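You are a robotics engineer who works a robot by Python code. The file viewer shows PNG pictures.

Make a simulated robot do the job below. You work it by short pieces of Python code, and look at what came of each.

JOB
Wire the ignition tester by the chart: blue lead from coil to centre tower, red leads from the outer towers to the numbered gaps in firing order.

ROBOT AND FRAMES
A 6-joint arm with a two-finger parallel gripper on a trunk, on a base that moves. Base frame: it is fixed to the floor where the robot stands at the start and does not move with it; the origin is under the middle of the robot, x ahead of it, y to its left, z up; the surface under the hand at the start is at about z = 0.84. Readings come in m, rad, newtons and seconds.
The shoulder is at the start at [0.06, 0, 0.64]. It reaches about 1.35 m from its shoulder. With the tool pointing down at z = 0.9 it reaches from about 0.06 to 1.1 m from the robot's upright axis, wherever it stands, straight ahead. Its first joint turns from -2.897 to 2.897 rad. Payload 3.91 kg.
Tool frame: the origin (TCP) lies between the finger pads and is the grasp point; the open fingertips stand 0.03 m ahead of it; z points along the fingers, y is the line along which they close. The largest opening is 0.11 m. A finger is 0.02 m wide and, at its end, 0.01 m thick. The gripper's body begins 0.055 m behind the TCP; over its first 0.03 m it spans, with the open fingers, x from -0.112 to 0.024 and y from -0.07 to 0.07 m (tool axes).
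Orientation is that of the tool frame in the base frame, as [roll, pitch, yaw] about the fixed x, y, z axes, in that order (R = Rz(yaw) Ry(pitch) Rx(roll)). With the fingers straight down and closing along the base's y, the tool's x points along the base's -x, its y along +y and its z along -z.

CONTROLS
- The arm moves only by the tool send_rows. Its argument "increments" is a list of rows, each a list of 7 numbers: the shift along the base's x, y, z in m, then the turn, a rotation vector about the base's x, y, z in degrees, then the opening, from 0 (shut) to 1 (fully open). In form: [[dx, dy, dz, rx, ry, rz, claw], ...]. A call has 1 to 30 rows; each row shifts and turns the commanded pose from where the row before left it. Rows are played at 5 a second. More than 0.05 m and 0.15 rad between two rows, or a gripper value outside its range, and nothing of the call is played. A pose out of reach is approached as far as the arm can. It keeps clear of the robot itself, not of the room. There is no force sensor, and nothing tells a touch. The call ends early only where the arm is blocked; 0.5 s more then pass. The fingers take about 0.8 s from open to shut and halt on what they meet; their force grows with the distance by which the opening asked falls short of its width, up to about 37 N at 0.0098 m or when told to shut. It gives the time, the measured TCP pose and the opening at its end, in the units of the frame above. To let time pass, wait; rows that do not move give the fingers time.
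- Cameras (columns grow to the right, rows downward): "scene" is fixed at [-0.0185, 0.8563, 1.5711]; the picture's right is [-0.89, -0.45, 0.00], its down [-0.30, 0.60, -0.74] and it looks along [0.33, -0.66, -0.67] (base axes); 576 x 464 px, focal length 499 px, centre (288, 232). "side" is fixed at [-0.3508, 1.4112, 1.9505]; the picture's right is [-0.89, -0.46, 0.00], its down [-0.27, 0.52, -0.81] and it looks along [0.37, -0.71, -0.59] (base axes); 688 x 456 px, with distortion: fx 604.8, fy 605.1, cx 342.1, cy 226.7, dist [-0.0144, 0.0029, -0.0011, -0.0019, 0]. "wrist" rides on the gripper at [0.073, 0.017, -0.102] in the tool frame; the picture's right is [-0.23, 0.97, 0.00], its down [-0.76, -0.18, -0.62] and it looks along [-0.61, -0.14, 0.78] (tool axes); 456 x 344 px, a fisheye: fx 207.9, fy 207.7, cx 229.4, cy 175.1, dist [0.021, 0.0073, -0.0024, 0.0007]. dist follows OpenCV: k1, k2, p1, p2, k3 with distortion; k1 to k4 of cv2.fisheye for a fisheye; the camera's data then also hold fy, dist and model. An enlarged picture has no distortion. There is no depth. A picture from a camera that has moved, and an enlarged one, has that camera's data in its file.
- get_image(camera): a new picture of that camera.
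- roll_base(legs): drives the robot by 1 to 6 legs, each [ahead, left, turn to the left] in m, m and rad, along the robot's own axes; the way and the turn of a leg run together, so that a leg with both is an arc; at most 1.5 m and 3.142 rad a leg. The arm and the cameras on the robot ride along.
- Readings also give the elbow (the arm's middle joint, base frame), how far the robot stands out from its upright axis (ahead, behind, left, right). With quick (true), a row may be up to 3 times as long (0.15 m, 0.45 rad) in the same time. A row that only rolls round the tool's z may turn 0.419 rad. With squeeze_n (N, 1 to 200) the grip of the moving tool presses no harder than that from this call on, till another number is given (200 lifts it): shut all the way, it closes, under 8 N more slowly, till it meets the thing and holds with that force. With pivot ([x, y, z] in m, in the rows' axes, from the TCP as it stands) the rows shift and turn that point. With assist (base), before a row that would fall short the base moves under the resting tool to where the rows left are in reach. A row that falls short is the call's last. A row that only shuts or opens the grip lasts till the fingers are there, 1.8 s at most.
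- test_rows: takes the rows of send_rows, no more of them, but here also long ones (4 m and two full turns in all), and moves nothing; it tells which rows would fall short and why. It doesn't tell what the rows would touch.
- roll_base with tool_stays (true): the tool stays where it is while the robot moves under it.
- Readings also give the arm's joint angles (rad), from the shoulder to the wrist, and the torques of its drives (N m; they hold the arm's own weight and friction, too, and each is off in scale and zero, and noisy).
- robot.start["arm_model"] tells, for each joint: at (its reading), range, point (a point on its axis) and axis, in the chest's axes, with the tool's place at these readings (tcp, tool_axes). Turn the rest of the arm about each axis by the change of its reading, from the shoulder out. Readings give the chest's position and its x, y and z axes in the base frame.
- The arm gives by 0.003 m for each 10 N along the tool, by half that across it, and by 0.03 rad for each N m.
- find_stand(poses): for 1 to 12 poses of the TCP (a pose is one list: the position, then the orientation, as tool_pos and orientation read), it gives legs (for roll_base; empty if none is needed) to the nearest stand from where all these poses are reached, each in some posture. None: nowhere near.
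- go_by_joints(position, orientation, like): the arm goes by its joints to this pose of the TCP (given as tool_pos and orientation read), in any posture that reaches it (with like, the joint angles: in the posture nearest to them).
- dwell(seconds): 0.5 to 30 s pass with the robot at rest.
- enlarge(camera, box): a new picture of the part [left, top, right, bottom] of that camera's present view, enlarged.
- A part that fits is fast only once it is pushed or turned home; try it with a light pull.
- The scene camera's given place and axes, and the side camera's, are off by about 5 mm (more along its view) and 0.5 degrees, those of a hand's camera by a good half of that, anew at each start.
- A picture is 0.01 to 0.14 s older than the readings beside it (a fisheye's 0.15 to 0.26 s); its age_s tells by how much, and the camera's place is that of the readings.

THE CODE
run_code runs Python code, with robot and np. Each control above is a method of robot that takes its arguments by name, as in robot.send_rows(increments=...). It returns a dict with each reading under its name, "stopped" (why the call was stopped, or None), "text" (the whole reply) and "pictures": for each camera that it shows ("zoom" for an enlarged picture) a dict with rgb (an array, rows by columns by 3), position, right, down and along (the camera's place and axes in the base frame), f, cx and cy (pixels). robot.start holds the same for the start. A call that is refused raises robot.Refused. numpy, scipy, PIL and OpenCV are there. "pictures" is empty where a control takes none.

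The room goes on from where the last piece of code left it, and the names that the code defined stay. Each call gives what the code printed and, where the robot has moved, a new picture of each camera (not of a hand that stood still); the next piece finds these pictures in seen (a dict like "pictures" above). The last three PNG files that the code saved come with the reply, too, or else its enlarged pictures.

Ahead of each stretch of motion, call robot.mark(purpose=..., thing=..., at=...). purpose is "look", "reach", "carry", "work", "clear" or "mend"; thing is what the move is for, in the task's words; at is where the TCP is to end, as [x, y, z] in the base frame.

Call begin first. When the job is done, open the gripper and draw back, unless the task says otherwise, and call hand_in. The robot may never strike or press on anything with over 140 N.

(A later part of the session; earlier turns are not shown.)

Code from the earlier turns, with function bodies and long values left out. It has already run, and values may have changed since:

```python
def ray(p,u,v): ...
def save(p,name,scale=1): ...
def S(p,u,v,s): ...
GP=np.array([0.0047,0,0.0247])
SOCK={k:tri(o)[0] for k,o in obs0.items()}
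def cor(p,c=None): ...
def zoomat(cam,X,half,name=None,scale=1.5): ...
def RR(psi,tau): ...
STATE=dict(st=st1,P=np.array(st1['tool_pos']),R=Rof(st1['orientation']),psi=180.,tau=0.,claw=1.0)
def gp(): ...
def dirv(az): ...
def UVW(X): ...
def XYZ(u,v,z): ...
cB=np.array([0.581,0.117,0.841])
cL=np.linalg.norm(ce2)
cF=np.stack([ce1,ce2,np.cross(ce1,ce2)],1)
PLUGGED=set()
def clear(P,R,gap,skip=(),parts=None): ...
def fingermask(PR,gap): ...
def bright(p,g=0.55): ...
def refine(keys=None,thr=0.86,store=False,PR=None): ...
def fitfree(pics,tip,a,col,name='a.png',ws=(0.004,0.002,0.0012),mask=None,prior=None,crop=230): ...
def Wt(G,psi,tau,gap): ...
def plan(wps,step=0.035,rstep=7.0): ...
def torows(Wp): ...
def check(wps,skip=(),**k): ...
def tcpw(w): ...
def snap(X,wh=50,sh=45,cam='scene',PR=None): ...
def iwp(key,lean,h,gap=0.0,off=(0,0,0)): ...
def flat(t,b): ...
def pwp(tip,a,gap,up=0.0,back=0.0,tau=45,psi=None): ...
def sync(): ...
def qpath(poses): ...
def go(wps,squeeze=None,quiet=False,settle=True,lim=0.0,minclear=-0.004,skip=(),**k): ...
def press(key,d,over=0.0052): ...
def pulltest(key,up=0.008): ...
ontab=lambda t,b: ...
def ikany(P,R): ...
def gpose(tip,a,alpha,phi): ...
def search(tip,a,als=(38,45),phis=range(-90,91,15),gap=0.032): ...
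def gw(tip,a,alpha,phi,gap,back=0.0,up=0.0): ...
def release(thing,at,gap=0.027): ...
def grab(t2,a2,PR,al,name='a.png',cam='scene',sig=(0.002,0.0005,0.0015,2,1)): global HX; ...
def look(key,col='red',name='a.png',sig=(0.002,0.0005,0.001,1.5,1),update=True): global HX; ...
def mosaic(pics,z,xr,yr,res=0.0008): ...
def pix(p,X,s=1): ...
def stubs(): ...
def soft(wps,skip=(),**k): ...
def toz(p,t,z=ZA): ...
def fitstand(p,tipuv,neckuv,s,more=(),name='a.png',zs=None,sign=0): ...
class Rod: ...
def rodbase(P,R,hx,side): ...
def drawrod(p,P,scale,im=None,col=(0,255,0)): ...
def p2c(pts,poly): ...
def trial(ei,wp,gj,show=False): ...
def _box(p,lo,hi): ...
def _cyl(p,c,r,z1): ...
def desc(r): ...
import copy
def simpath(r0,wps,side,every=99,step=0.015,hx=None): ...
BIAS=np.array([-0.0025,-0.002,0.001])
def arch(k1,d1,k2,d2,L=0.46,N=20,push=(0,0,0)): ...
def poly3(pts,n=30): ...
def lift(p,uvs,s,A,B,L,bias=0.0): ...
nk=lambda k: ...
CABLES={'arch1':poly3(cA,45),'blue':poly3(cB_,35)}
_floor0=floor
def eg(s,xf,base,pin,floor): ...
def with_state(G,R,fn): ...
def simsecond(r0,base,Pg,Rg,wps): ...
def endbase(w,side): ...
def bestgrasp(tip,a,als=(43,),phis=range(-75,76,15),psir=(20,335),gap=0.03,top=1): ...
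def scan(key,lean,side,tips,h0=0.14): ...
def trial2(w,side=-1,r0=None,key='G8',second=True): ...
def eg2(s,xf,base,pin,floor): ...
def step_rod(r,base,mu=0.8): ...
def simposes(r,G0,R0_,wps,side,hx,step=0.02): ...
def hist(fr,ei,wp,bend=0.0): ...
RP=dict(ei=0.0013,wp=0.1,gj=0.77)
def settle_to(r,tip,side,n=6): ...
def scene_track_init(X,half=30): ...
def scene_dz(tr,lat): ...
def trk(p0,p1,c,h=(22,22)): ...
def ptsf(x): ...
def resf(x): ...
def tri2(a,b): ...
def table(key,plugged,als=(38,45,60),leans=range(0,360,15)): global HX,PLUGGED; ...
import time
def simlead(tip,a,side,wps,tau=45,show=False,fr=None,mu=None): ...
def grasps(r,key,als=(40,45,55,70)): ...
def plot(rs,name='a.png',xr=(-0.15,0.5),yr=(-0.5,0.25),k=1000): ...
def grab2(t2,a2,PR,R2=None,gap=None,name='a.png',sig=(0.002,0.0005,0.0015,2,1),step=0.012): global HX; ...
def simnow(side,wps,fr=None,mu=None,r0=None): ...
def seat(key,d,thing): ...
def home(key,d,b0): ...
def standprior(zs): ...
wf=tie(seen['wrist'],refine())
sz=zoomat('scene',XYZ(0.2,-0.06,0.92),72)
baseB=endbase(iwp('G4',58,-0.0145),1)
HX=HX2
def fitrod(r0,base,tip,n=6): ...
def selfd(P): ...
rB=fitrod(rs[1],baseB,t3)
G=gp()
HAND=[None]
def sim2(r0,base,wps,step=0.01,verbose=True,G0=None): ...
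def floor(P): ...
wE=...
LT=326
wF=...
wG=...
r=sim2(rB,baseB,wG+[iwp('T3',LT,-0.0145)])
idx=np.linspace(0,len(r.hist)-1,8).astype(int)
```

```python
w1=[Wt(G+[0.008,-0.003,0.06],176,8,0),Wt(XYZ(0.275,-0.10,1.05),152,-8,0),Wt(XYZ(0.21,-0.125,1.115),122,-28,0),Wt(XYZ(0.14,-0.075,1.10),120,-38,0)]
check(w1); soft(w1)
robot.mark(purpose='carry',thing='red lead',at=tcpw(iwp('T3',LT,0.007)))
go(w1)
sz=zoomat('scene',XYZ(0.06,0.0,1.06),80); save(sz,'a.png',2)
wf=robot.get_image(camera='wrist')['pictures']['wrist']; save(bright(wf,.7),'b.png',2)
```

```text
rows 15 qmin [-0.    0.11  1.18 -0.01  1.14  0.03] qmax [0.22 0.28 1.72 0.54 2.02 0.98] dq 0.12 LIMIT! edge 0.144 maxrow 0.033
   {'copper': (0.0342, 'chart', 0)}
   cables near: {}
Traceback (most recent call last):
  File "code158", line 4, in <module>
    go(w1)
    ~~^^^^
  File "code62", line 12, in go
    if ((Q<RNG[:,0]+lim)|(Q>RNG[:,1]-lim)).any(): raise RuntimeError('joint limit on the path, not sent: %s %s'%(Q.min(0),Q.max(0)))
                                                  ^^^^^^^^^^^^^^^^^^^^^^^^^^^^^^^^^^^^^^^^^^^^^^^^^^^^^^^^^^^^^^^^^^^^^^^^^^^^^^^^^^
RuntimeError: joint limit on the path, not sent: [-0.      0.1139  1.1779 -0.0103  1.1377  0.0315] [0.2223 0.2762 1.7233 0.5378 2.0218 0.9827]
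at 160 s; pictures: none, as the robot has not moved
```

```python
w1=[Wt(G+[0.008,-0.003,0.06],176,8,0),Wt(XYZ(0.275,-0.10,1.05),152,-4,0),Wt(XYZ(0.21,-0.125,1.11),121,-21,0),Wt(XYZ(0.14,-0.075,1.095),119,-30,0)]
check(w1)
robot.mark(purpose='carry',thing='red lead',at=tcpw(iwp('T3',LT,0.007)))
go(w1)
sz=zoomat('scene',XYZ(0.06,0.0,1.06),80); save(sz,'a.png',2)
wf=robot.get_image(camera='wrist')['pictures']['wrist']; save(bright(wf,.7),'b.png',2)
```

```text
rows 14 qmin [ 0.    0.08  1.22 -0.01  1.14  0.03] qmax [0.2  0.25 1.72 0.43 1.94 0.99] dq 0.11 ok edge 0.153 maxrow 0.035
   {'copper': (0.0345, 'chart', 0)}
t 163.5 gp [0.4336 0.0792 1.0958] err mm [-1.5 -2.1  0.8] rot [ 0.21 -0.09 -0.21] gap 0.0153 tq [-0.81, -21.89, 2.68, -26.84, 0.46, 0.82, -0.04]
at 164 s; pictures: scene, wrist, side, a.png, b.png
```

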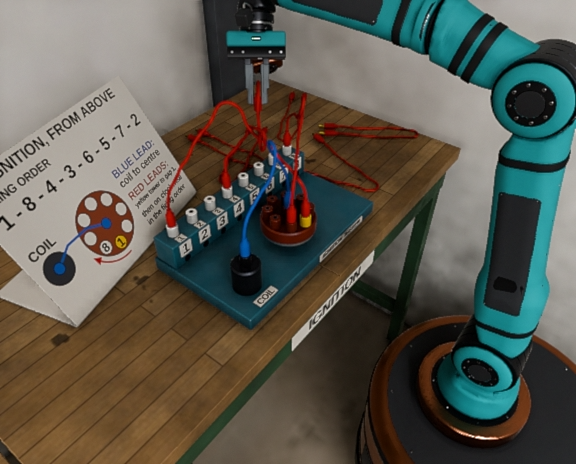

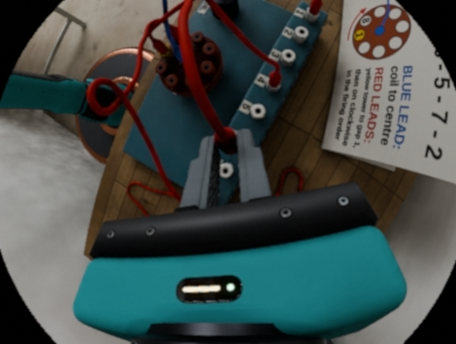

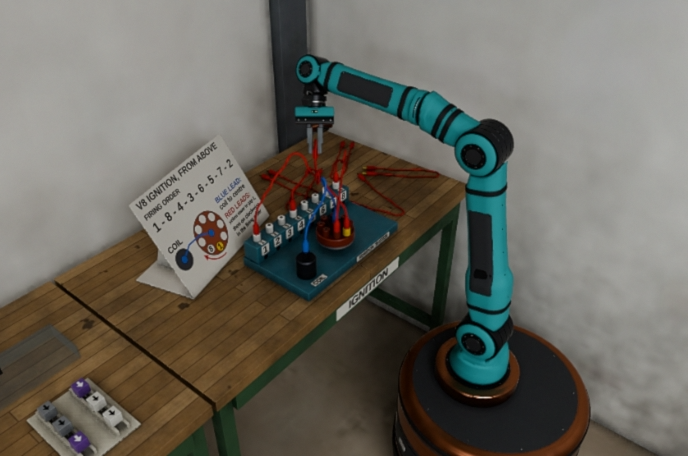

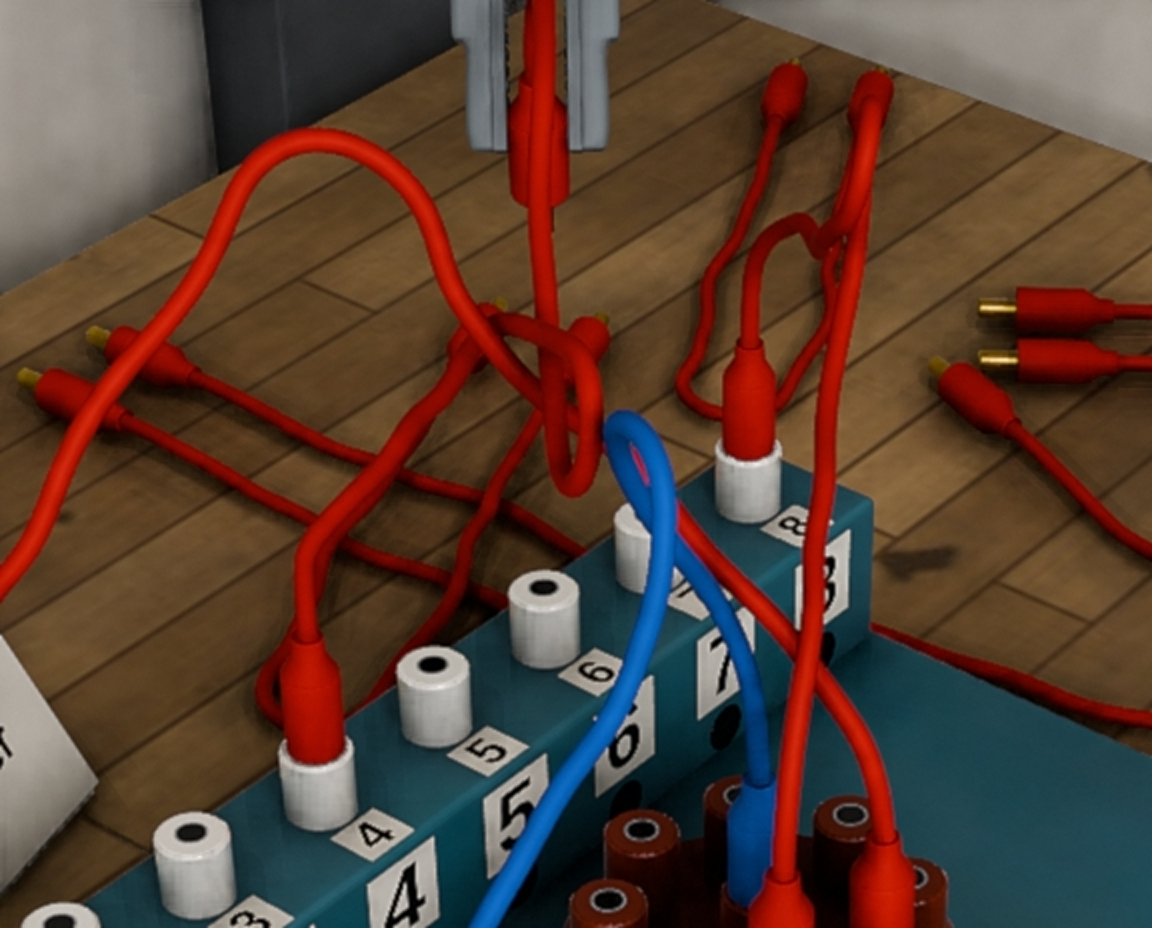

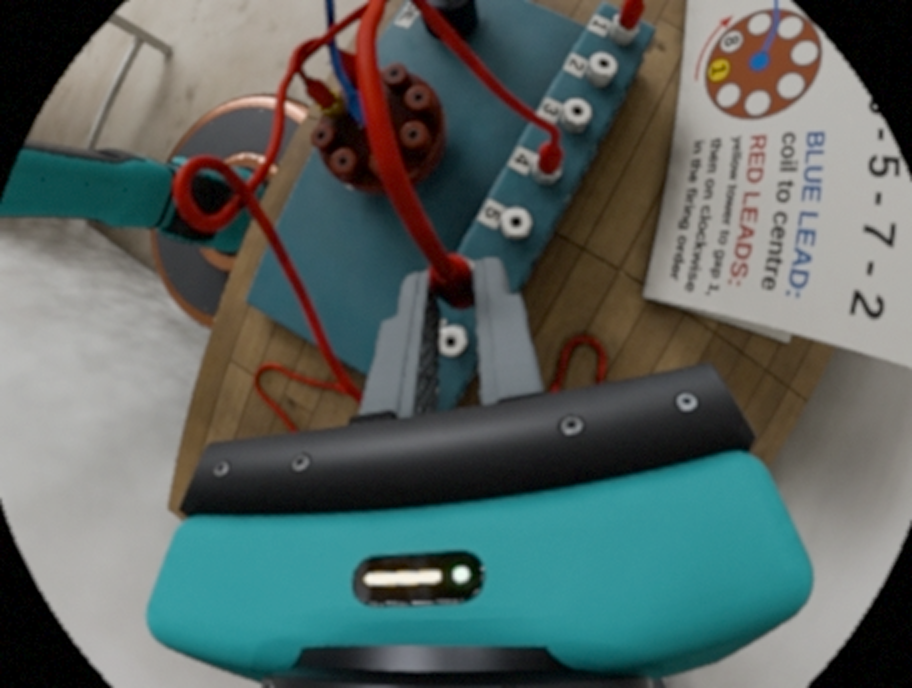

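```python
w2=[Wt(XYZ(0.075,-0.018,1.045),127,-37,0),iwp('T3',LT-5,0.025,off=dirv(LT-8)*0.022),iwp('T3',LT,0.012,off=dirv(LT)*0.003),iwp('T3',LT,0.007)]
check(w2,skip=['T3']); soft(w2)
go(w2,skip=['T3'],step=0.025)
PR,d=look('T3')
sz=zoomat('scene',XYZ(0.04,0.02,1.06),80); save(sz,'b.png',2)
```

```text
rows 7 qmin [-0.1   0.    1.52  0.46  1.9   0.72] qmax [0.14 0.06 1.78 0.51 1.92 0.98] dq 0.06 ok edge 0.201 maxrow 0.031
   {'copper': (0.0127, 'pG4', 6), 'finger': (0.0112, 'pT2', 6)}
   cables near: {'G8': (0.011, 'copper', 1), 'H': (0.016, 'finger', 6), 'C': (0.013, 'finger', 6), 'blue': (0.007, 'finger', 5), 'G4': (0.005, 'rail', 4), 'arch1': (0.002, 'cam', 6), 'T2': (0.016, 'finger', 6)}
t 166.3 gp [0.3222 0.2209 0.9929] err mm [-0.7 -2.3  3. ] rot [ 0.31  0.19 -0.2 ] gap 0.0153 tq [-2.43, -18.17, 2.54, -24.59, 0.91, 1.49, 0.06]
holes ['T7', 'T8'] res 0.30 vs reading [-1.4  0.2 -0.2] vs cmd [-2.1 -2.1  2.8] sd [0.3  0.26 0.69]
in hand [ 1.11  0.   -0.12] [40.8 -0. ] e 0.05
tip-hole mm [0.23 0.28 8.79] axis [-0.004  0.006 -1.   ]
at 166 s; pictures: scene, wrist, side, a.png, b.png
```

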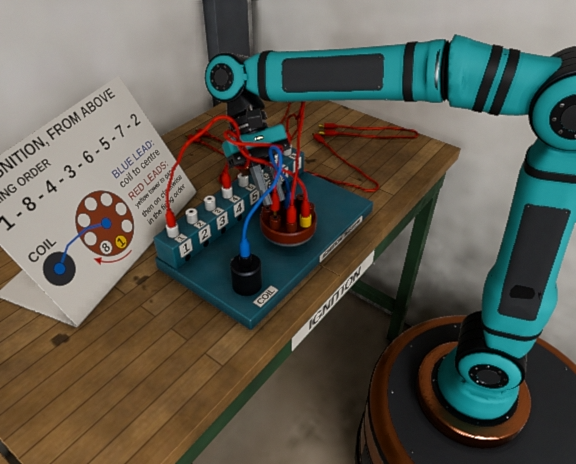

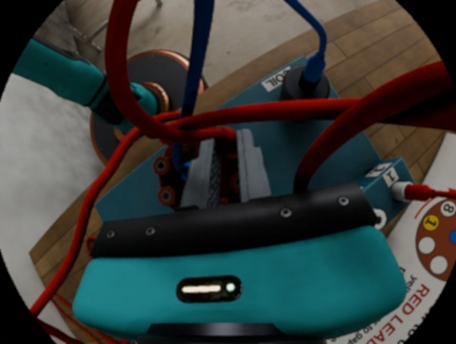

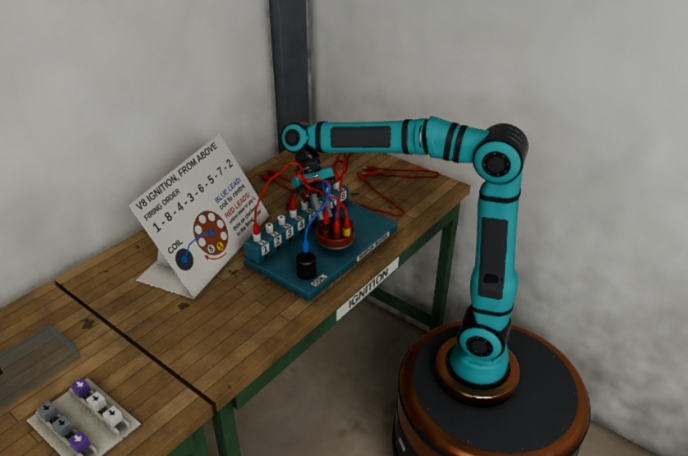

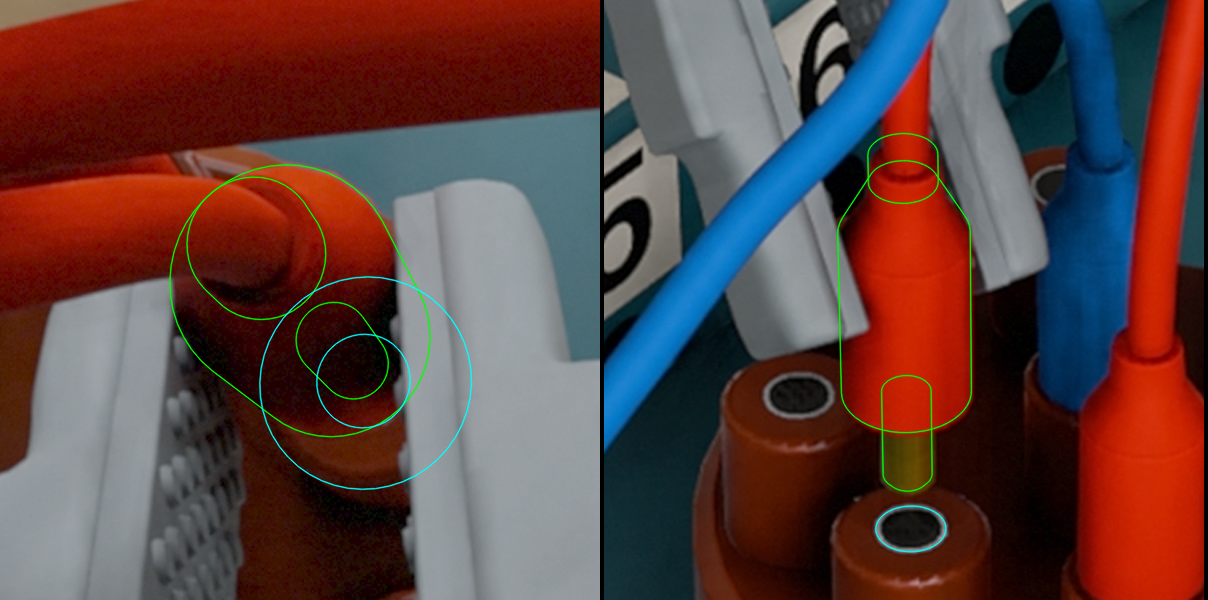

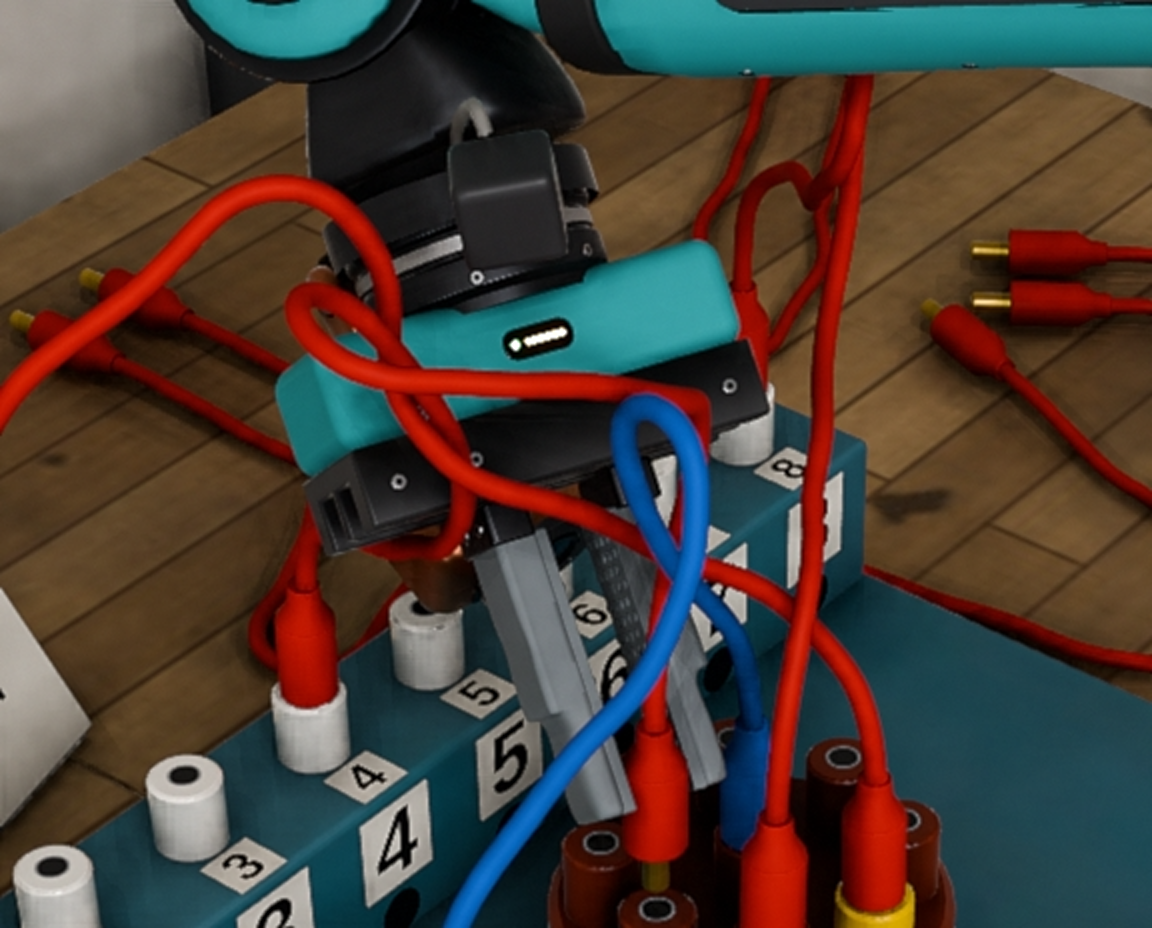

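```python
d=seat('T3',d,'red lead')
z1=zoomat('scene',SOCK['T3']+[0,0,0.01],30); save(bright(z1,.8),'a.png')
```

```text
holes ['T7', 'T8'] res 0.30 vs reading [-1.4  0.2 -0.2] vs cmd [-2.1 -2.1  2.8] sd [0.3  0.26 0.69]
t 167.8 gp [0.3205 0.2211 0.9781] err mm [-2.1 -1.8  3. ] rot [ 0.45  0.24 -0.11] gap 0.0153 tq [-1.07, -15.66, 3.59, -24.19, -0.3, 0.54, 0.08]
holes ['T8'] res 0.02 vs reading [-0.5 -0.3  0.3] vs cmd [-2.5 -2.1  3.3] sd [0.44 0.33 0.9 ]
tip-hole mm [-0.47 -0.   -5.51] axis [-0.005  0.007 -1.   ]
t 169.0 gp [0.322  0.2205 0.9687] err mm [-0.6 -2.3  6.8] rot [ 0.68  0.5  -0.14] gap 0.0153 tq [-0.14, -10.32, 2.6, -17.22, -1.74, -1.45, 0.21]
holes ['T8'] res 0.02 vs reading [-1.4  0.3  0.5] vs cmd [-2.  -2.   7.3] sd [0.46 0.34 0.9 ]
tip-hole mm [ -0.13   0.31 -14.66] axis [-0.01   0.012 -1.   ]
holes ['T8'] res 0.02 vs reading [-1.4  0.3  0.5] vs cmd [-2.  -2.   7.3] sd [0.46 0.34 0.9 ]
t 169.9 gp [0.3218 0.2208 0.9688] err mm [-0.8 -2.  -0.6] rot [ 0.15  0.09 -0.18] gap 0.0153 tq [-1.11, -19.76, 1.94, -28.51, 0.77, 1.99, 0.16]
holes ['T8'] res 0.01 vs reading [-1.3  0.3  0.5] vs cmd [-2.1 -1.8 -0.2] sd [0.46 0.35 0.9 ]
tip-hole mm [  0.02   0.19 -14.63] axis [-0.003  0.002 -1.   ]
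HOLDS T3
at 170 s; pictures: scene, wrist, side, a.png
```

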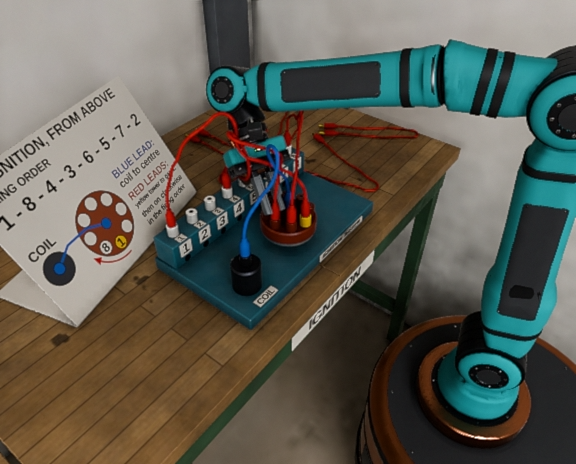

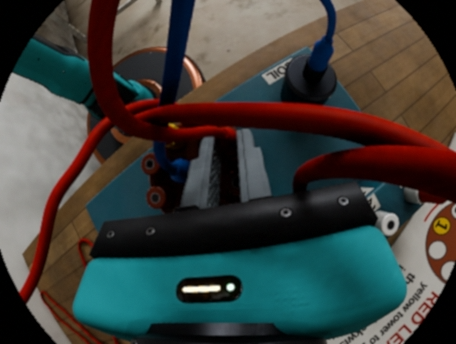

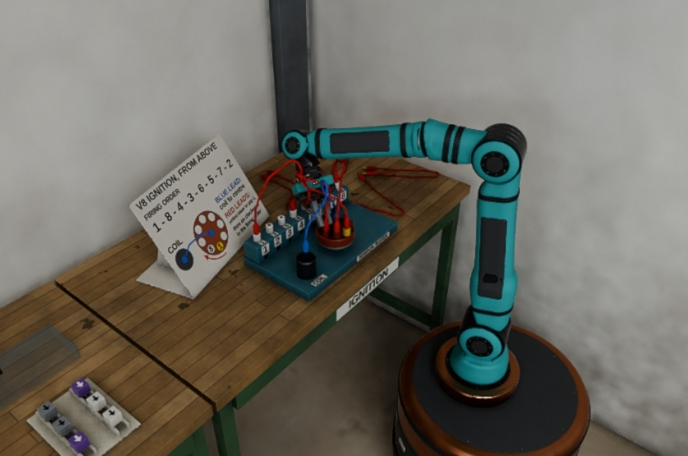

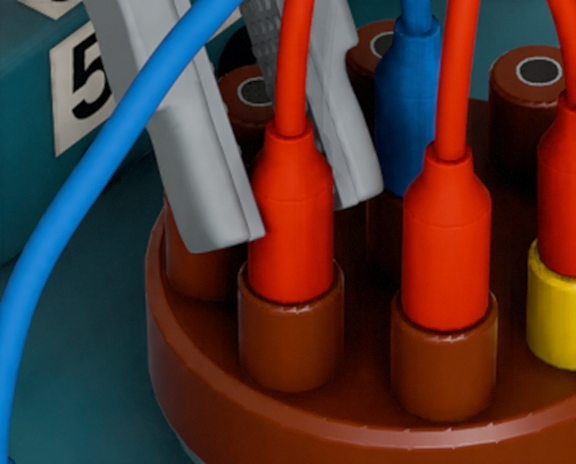

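```python
HXk=HX.copy(); HX=np.array([0,0,0,1042,1000.])
CABLES['B']=poly3(np.array([XYZ(*p) for p in [(0.14,0.025,0.99),(0.13,0.028,1.03),(0.09,0.04,1.08),(0.06,0.08,1.13),(0.04,0.10,1.14),(0.02,0.06,1.12),(0.0,0.03,1.07),(0.0,0.041,0.99)]]),30)
def simlead(tip,a,side,wps,tau=45,fr=None,mu=0.8,hand=True,step=0.02):
    r=Rod(**RP)
    if fr is not None: r.fr=fr
    G,R,_=pwp(tip,a,0,tau=tau); step_rod(r,rodbase(G+BIAS-R@GP,R,HX,side)); r.hist=[]
    for P,R in with_state(G,R,lambda:torows(plan(wps,step=step,rstep=8))[1]):
        HAND[0]=(P+BIAS,R,slice(0,3)) if hand else None
        step_rod(r,rodbase(P+BIAS,R,HX,side),mu=mu); r.hist.append(r.P.copy())
    HAND[0]=None; r.base=rodbase(P+BIAS,R,HX,side); return r
aD=dirv(-79); tDo=np.array([0.617,-0.205,0.849]); tDi=np.array([0.577,-0.215,0.849]); rs=[]; t0=time.time()
for nm,tip,side in (('outer',tDo,-1),('inner',tDi,1)):
    G,R,_=pwp(tip,aD,0,tau=48); g=UVW(G)[0]
    w=[Wt(G+[0,0.01,0.06],101,38,0),Wt(XYZ(0.29,-0.17,1.03),108,-15,0),iwp(XYZ(0.23,-0.04,0.9476),305,0.07),iwp(XYZ(0.175,0.05,0.9476),317,0.035),iwp('G3',319,0.007),iwp('G3',319,-0.0145)]
    for fr,mu in ((0.003,0.8),(0.006,1.2)):
        r=simlead(tip,aD,side,w,tau=48,fr=fr,mu=mu); rs.append(r); print(nm,desc(r),grasps(r,'G3',(42,)))
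plot(rs); print(time.time()-t0); HX=HXk
```

```text
outer tip uvz [0.269 0.103 0.843] az -39 el -37 apex uvz [0.06  0.228 0.961]  []
outer tip uvz [0.276 0.136 0.843] az -31 el -36 apex uvz [0.061 0.236 0.974]  []
inner tip uvz [0.257 0.073 0.843] az -65 el -22 apex uvz [0.088 0.255 0.963]  []
inner tip uvz [0.265 0.114 0.843] az -44 el -34 apex uvz [0.057 0.239 0.968]  []
53.72942137718201
at 170 s; pictures: a.png
```

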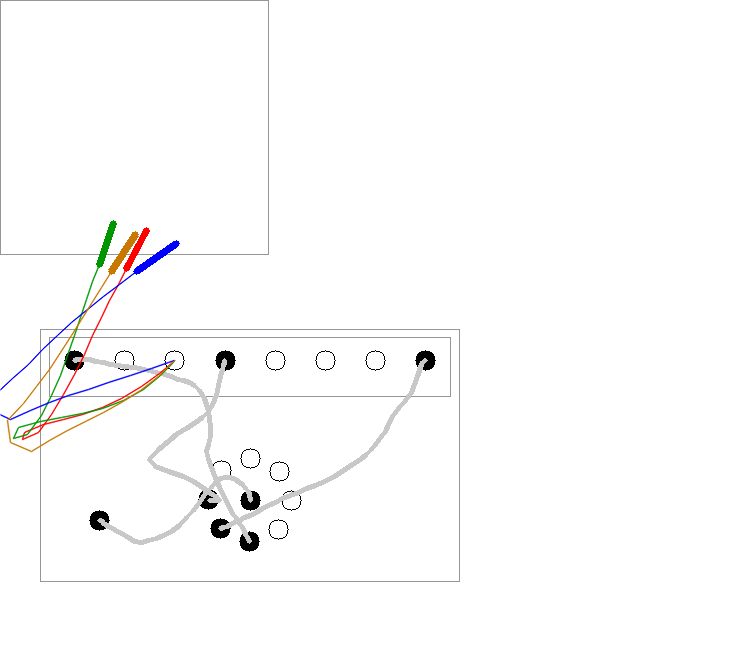

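```python
HXk=HX.copy(); HX=np.array([0,0,0,1036,1000.])
table('G3',PLUGGED,als=(33,36,39),leans=range(45,75,4))
def _floorC(P):
    D,N=_floor0(P); X=np.vstack(list(CABLES.values())); d=P[:,None]-X[None]; n=np.linalg.norm(d,axis=2); j=n.argmin(1); i=np.arange(len(P)); dd=n[i,j]-0.016; m=dd<D
    D=np.where(m,dd,D); N=np.where(m[:,None],d[i,j]/n[i,j][:,None],N)
    d2,n2=_box((P-cB)@cF,[0,0,-0.03],[0.425,cL,0.004]); m=d2<D
    return np.where(m,d2,D),np.where(m[:,None],n2@cF.T,N)
print(cF[:,2])
rs=[]; t0=time.time(); LN=48
for nm,tip,side in (('outer',tDo,-1),('inner',tDi,1)):
    G,R,_=pwp(tip,aD,0,tau=54); g=UVW(G)[0]
    w=[Wt(G+[0,0.0,0.07],103,44,0),Wt(XYZ(0.39,-0.2,1.10),150,25,0),Wt(XYZ(0.40,-0.08,1.22),205,12,0),Wt(XYZ(0.37,-0.04,1.13),235,-5,0),Wt(XYZ(0.28,-0.01,1.04),240,-22,0),iwp(XYZ(0.185,0.05,0.9476),52,0.033),iwp('G3',LN,0.007),iwp('G3',LN,-0.0145)]
    with_state(G,R,lambda:None)
    for fr,mu in ((0.003,0.8),):
        r=simlead(tip,aD,side,w,tau=54,fr=fr,mu=mu); rs.append(r); print(nm,desc(r),grasps(r,'G3',(42,)))
        print([UVW(h[-1])[0].round(2).tolist() for h in r.hist[::5]])
plot(rs); print(time.time()-t0); HX=HXk
```

```text
G3
   33 45:19f/1 49:20f/4 53:21f/4 57:22f/5 61:19c/3 65:12c/6 69:6c/6
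   36 45:19f/1X 49:20f/5X 53:21f/2 57:22f/3 61:18c/4 65:11c/4 69:5c/3
   39 45:16c/1X 49:19c/5X 53:21f/2X 57:22f/3X 61:18c/2 65:11c/1 69:5c/2
[ 0.861   0.0712 -0.5036]
outer tip uvz [ 0.35  -0.145  0.843] az -34 el -14 apex uvz [ 0.108 -0.102  0.96 ]  [(0.013, 42, 0, 146)]
[[0.34, -0.34, 0.85], [0.37, -0.37, 0.85], [0.36, -0.38, 0.84], [0.35, -0.34, 0.84], [0.37, -0.2, 0.84], [0.38, -0.17, 0.84], [0.38, -0.17, 0.84], [0.38, -0.17, 0.84], [0.35, -0.14, 0.84]]
inner tip uvz [ 0.284 -0.015  0.843] az -5 el -31 apex uvz [ 0.089 -0.098  1.005]  [(0.007, 42, -15, 164)]
[[0.37, -0.33, 0.85], [0.4, -0.35, 0.85], [0.46, -0.29, 0.84], [0.44, -0.27, 0.84], [0.38, -0.15, 0.84], [0.34, -0.11, 0.84], [0.34, -0.11, 0.84], [0.34, -0.11, 0.84], [0.3, -0.08, 0.84], [0.28, -0.02, 0.84]]
28.231502056121826
at 170 s; pictures: a.png
```

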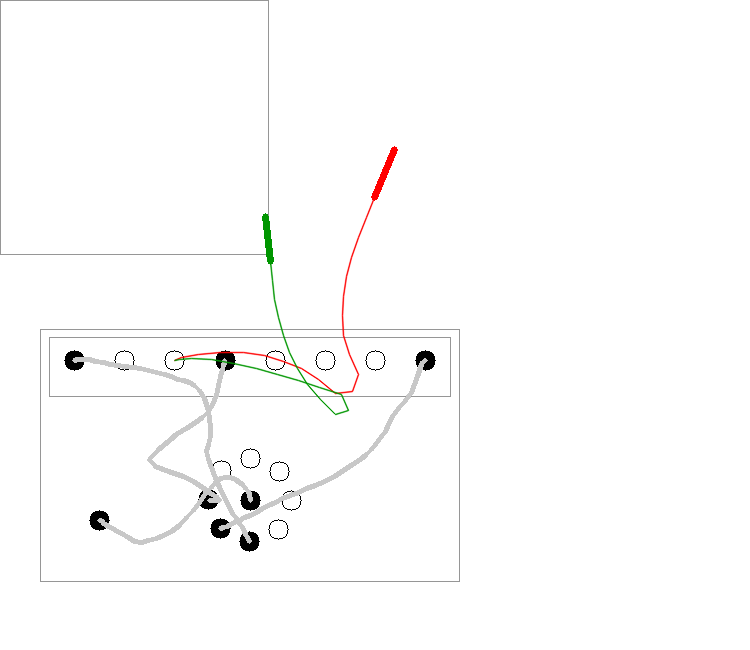

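```python
G0=gp(); L=dirv(LT)
w=[Wt(G0+L*0.02+[0,0,0.012],146,-40,0.022),Wt(XYZ(0.075,-0.018,1.045),129,-35,0.024),Wt(XYZ(0.16,-0.085,1.075),120,-20,0.028),Wt(XYZ(0.30,-0.2,1.02),108,22,0.028),pwp(tDo,aD,0.028,up=0.045,back=0.012,tau=54)]
check(w); soft(w,skip=['T3'])
P_=pwp(tDo,aD,0.028,tau=54); print(clear(P_[0]+BIAS-P_[1]@GP,P_[1],0.028)[:3],ikany(P_[0]-P_[1]@GP,P_[1]).round(2))
```

```text
rows 18 qmin [-0.07  0.02  1.41 -1.04  1.13  0.7 ] qmax [0.14 0.26 1.75 0.47 1.91 1.76] dq 0.15 ok edge 0.150 maxrow 0.036
   {'finger': (0.0104, 'pC', 0), 'copper': (0.0137, 'pG4', 0)}
   cables near: {'C': (0.015, 'finger', 0), 'blue': (0.015, 'finger', 0), 'B': (0.004, 'body', 0), 'G4': (0.003, 'rail', 1), 'arch1': (0.003, 'cam', 0), 'H': (0.02, 'rail', 3), 'G8': (0.017, 'copper', 4)}
[(0.0011, 'finger', 'table'), (0.0152, 'cam', 'table'), (0.0397, 'rail', 'table')] [ 0.09  0.29  1.75 -1.08  1.08  1.82]
at 170 s; pictures: none, as the robot has not moved
```

```python
release('red lead',tcpw(w[1]),0.022)
w[0]=Wt(gp()+L*0.02+[0,0,0.012],146,-40,0.022)
robot.mark(purpose='reach',thing='red lead',at=tcpw(pwp(tDo,aD,0.028,tau=54)))
go(w,step=0.03)
PR=refine(); wa,sa=snap(tDo-aD*0.025,PR=PR)
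t2,a2=fitfree([wa],tDo,aD,'red',mask=fingermask(PR,0.028),prior=flat)
sz=zoomat('scene',XYZ(0.06,0.02,1.06),90); save(sz,'b.png',2)
```

```text
t 175.5 gp [ 0.6078 -0.1619  0.8945] err mm [-3.  -3.6  1.5] rot [0.34 0.19 0.02] gap 0.0278 tq [-1.43, -28.04, 1.44, -27.14, -1.11, 0.85, -0.29]
holes [] res 0.00 vs reading [0. 0. 0.] vs cmd [-3.  -3.6  1.5] sd [1.1 1.  1.1]
tip [ 0.6179 -0.2013  0.8473] uvz [ 0.3727 -0.3181  0.8473] az -77.9 el -2.6 e 0.04
at 176 s; pictures: scene, wrist, side, a.png, b.png
```

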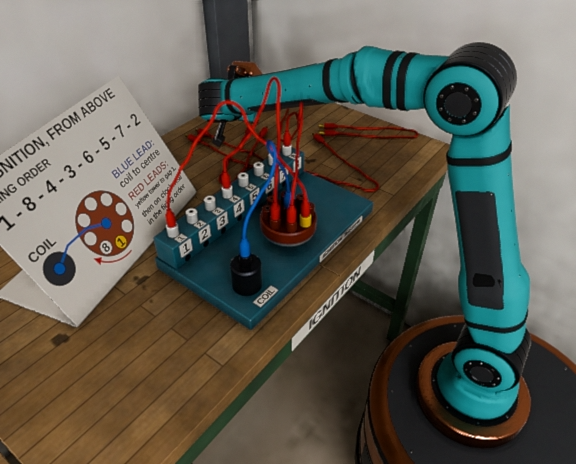

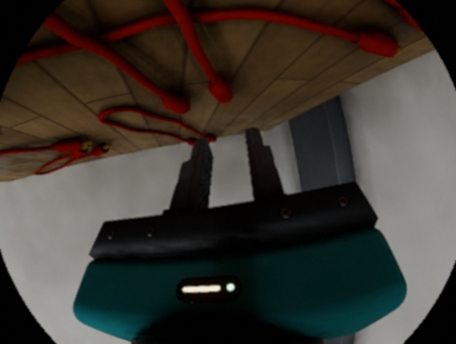

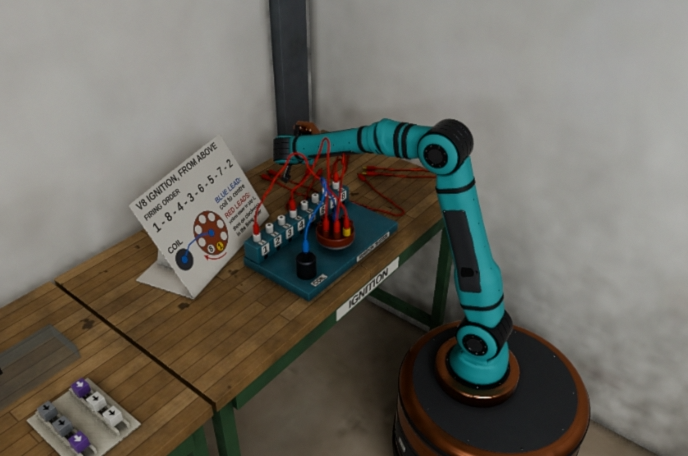

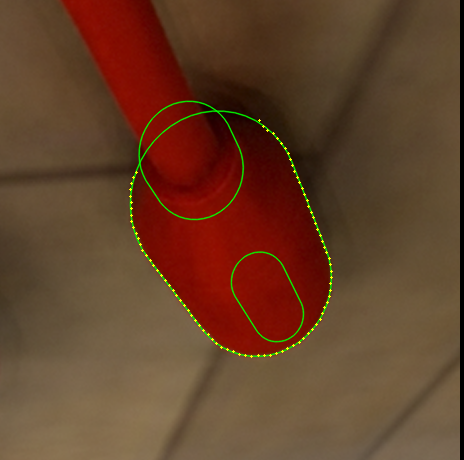

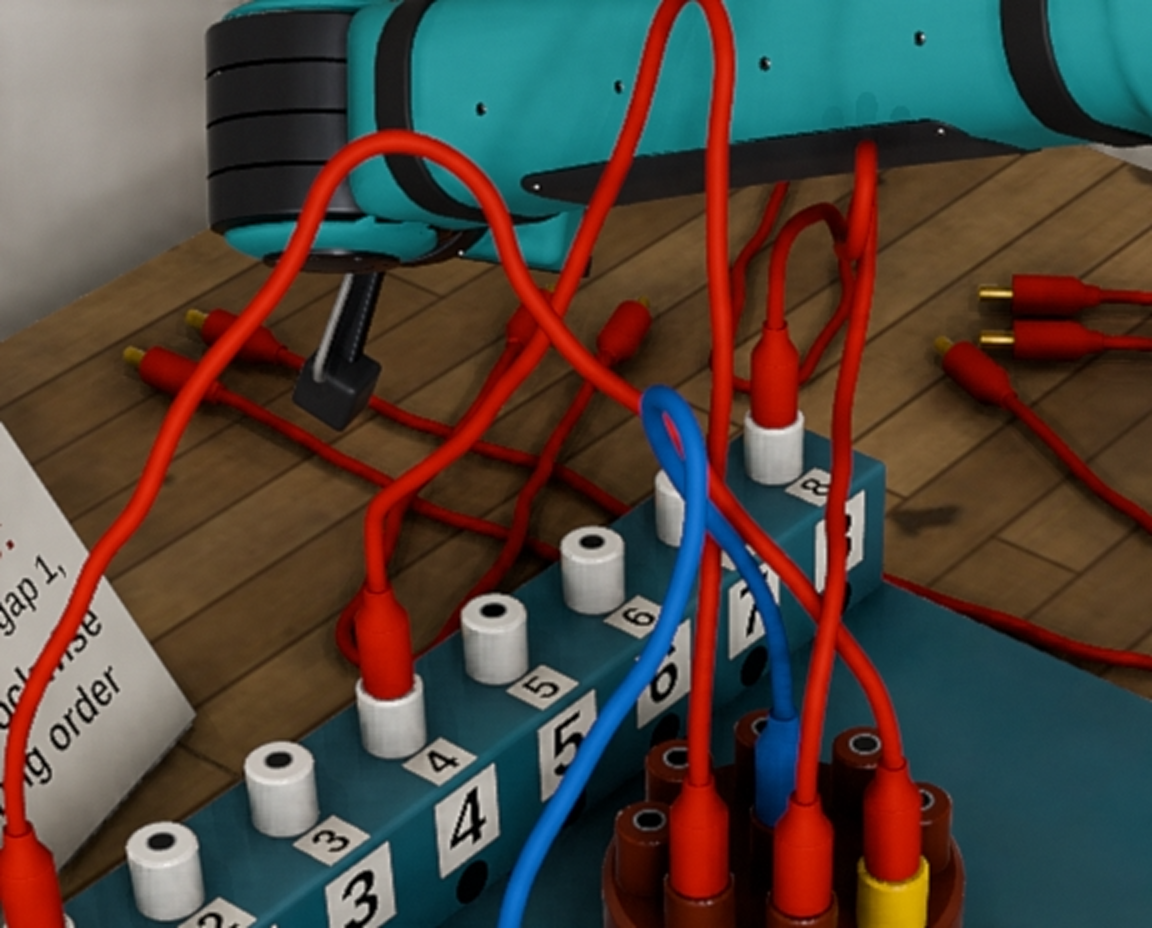

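```python
sB=zoomat('scene',XYZ(0.06,-0.02,1.1),90); qB=zoomat('side',XYZ(0.06,-0.02,1.1),70)
grab2(t2,a2,PR,RR(102,52.5))
save(sB,'b.png',2); save(qB,'c.png',1.7)
```

```text
dG [ 0.003  -0.0067 -0.0457] axis in tool [-0.5721  0.0015  0.8202]
t 177.4 gp [ 0.6114 -0.1689  0.8483] err mm [-2.5 -3.9  1. ] rot [ 0.23 -0.03 -0.2 ] gap 0.0155 tq [-1.16, -28.78, 2.36, -25.45, -0.98, 0.96, -0.18]
HX [-17.94  -0.     0.  ] [34.9  0. ] e 0.00
at 177 s; pictures: scene, wrist, side, a.png, b.png, c.png
```

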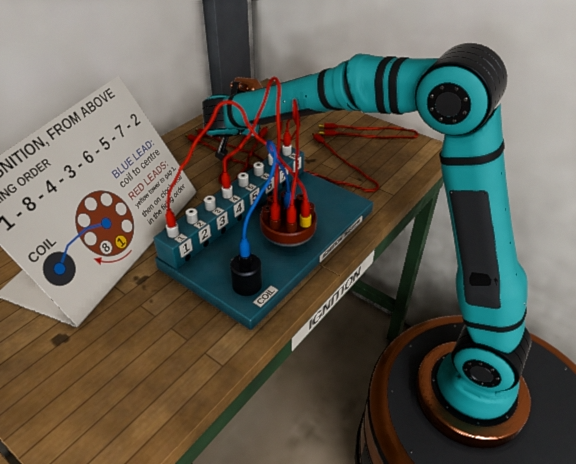

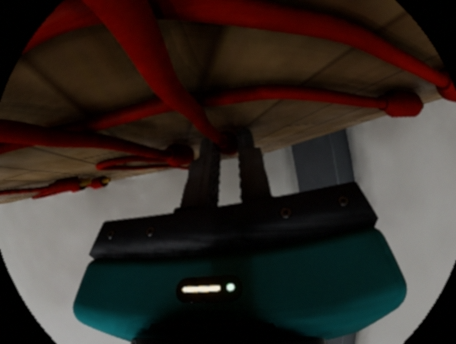

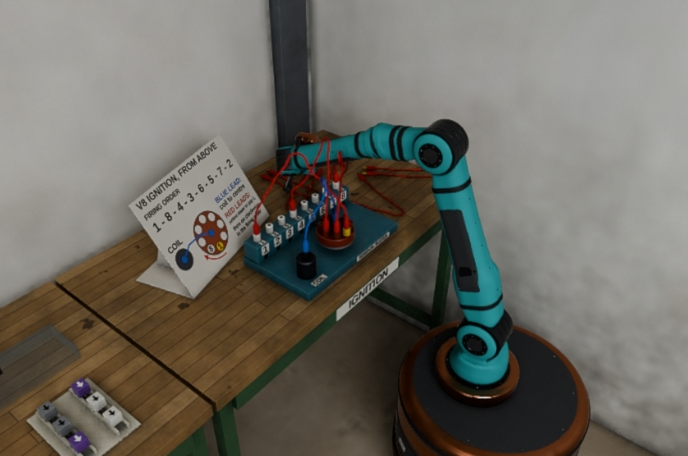

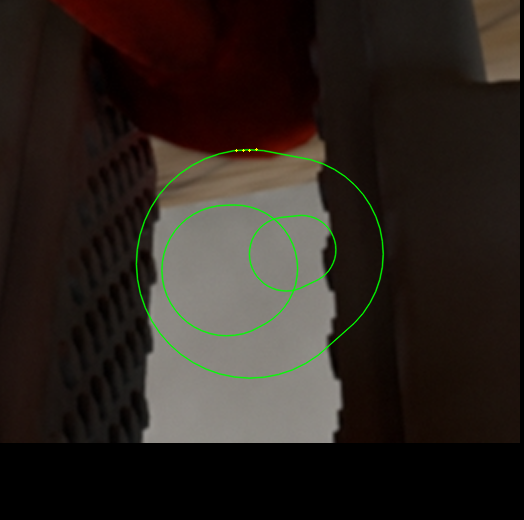

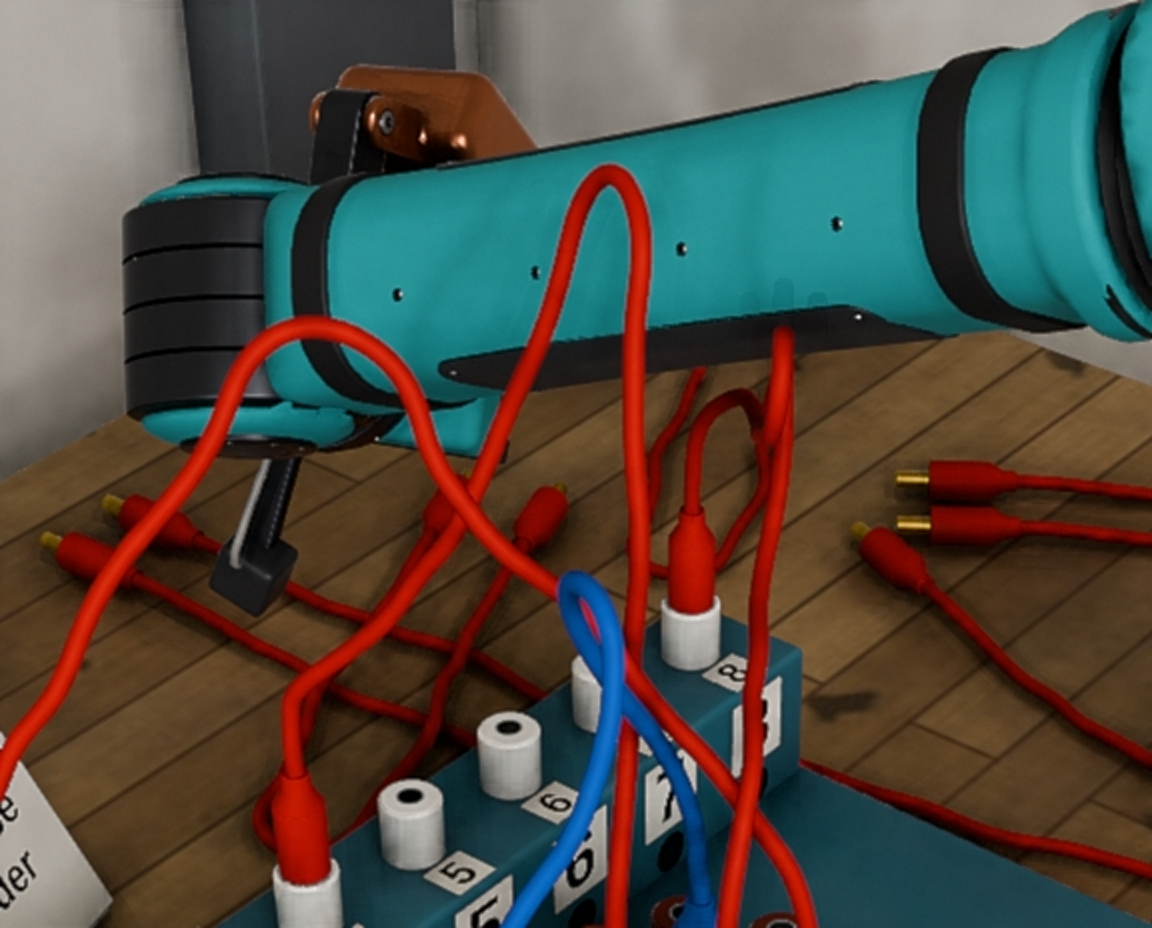

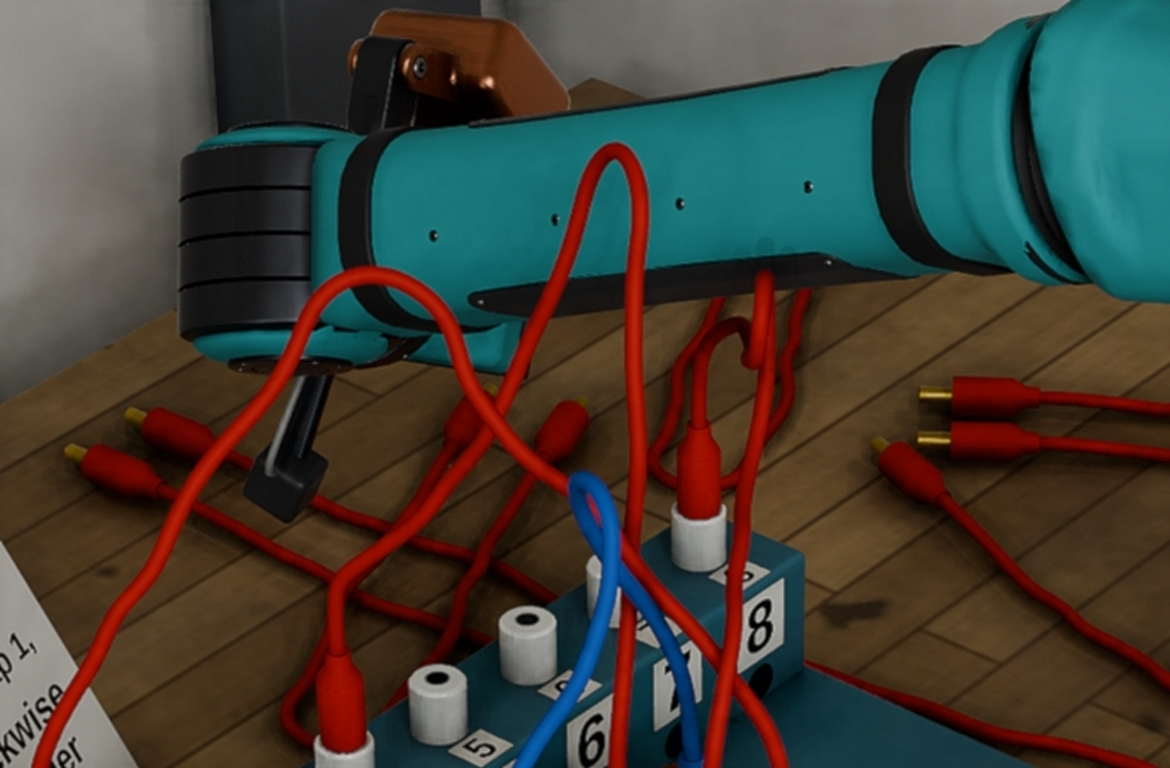

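```python
HX=np.array([0,0,0,1035,1000.])
def tri2(p,a,s1,q,b,s2):
    o1,d1=ray(cor(p),*S(p,*a,s1)[1:]); o2,d2=ray(cor(q),*S(q,*b,s2)[1:]); t=np.linalg.lstsq(np.stack([d1,-d2],1),o2-o1,rcond=None)[0]; return o1+d1*t[0]
print(UVW(tri2(sB,(610,166),2,qB,(615,143),1.7)))
uvs=[(292,710),(350,650),(430,565),(490,460),(545,310),(580,200),(610,175),(640,230),(637,400),(635,600),(622,800)]
PB=lift(sB,uvs,2,SOCK['G4']+[0,0,0.039],SOCK['T3']+[0,0,0.039],0.44); print(UVW(PB).round(3).tolist())
CABLES['B']=poly3(PB,40); save(drawrod(qB,PB,1.7),'b.png')
G=gp(); LN=47
w=[Wt(G+[0,0.0,0.07],104,42,0),Wt(XYZ(0.37,-0.25,1.10),135,28,0),Wt(XYZ(0.385,-0.14,1.27),188,20,0),Wt(XYZ(0.385,-0.03,1.25),222,12,0),Wt(XYZ(0.335,-0.005,1.115),238,-8,0),Wt(XYZ(0.255,0.02,1.035),236,-22,0),iwp(XYZ(0.18,0.058,0.9476),52,0.03),iwp('G3',LN,0.007)]
check(w,skip=['G3']); soft(w); print(qpath(torows(plan(w))[1])[:,4].round(2))
def simnow(side,wps,fr=None,mu=0.8,r0=None,hand=True,step=0.02):
    if r0 is None:
        r=Rod(**RP)
        if fr is not None: r.fr=fr
        step_rod(r,rodbase(STATE['P']+BIAS,STATE['R'],HX,side))
    else: r=copy.deepcopy(r0)
    r.hist=[]
    for P,R in torows(plan(wps,step=step,rstep=8))[1]:
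        HAND[0]=(P+BIAS,R,slice(0,3)) if hand else None
        step_rod(r,rodbase(P+BIAS,R,HX,side),mu=mu); r.hist.append(r.P.copy())
    HAND[0]=None; r.base=rodbase(P+BIAS,R,HX,side); return r
r=simnow(-1,w+[iwp('G3',LN,-0.0145)]); print(desc(r),grasps(r,'G3',(42,))); print([UVW(h[-1])[0].round(2).tolist() for h in r.hist[::4]])
plot([r.hist[i] for i in np.linspace(0,len(r.hist)-1,8).astype(int)],'a.png')
```

```text
[[ 0.0651 -0.0407  1.1819]]
[[0.14, 0.025, 0.987], [0.141, 0.024, 1.007], [0.127, 0.011, 1.028], [0.112, -0.011, 1.053], [0.104, -0.03, 1.083], [0.098, -0.051, 1.124], [0.09, -0.058, 1.158], [0.077, -0.055, 1.171], [0.056, -0.042, 1.166], [0.037, -0.017, 1.131], [0.021, 0.005, 1.085], [0.008, 0.027, 1.035], [0.0, 0.041, 0.99]]
rows 32 qmin [-0.35  0.2  -1.13 -2.2   1.08 -2.63] qmax [0.2  1.49 1.69 0.18 2.84 1.64] dq 0.4 LIMIT! edge -0.065 maxrow 0.037
   {'finger': (0.0296, 'pG4', 31), 'copper': (0.0172, 'chart', 25)}
   cables near: {'arch1': (0.003, 'rail', 31), 'G1': (0.004, 'rail', 31)}
[1.08 1.1  1.12 1.14 1.16 1.19 1.23 1.29 1.35 1.42 1.49 1.57 1.65 1.73 1.81 1.86 1.92 2.   2.1  2.15 2.22 2.38 2.51 2.6  2.68 2.75 2.81 2.84 2.83 2.8  2.79
 2.81]
tip uvz [ 0.355 -0.094  0.843] az -20 el -15 apex uvz [ 0.111 -0.106  0.964]  [(0.009, 42, 0, 160)]
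[[0.34, -0.33, 0.85], [0.36, -0.36, 0.85], [0.34, -0.39, 0.84], [0.34, -0.39, 0.84], [0.32, -0.33, 0.84], [0.31, -0.23, 0.86], [0.34, -0.19, 0.88], [0.36, -0.12, 0.87], [0.38, -0.11, 0.84], [0.38, -0.11, 0.84], [0.38, -0.11, 0.84], [0.38, -0.11, 0.84], [0.35, -0.09, 0.84]]
at 177 s; pictures: b.png, a.png
```

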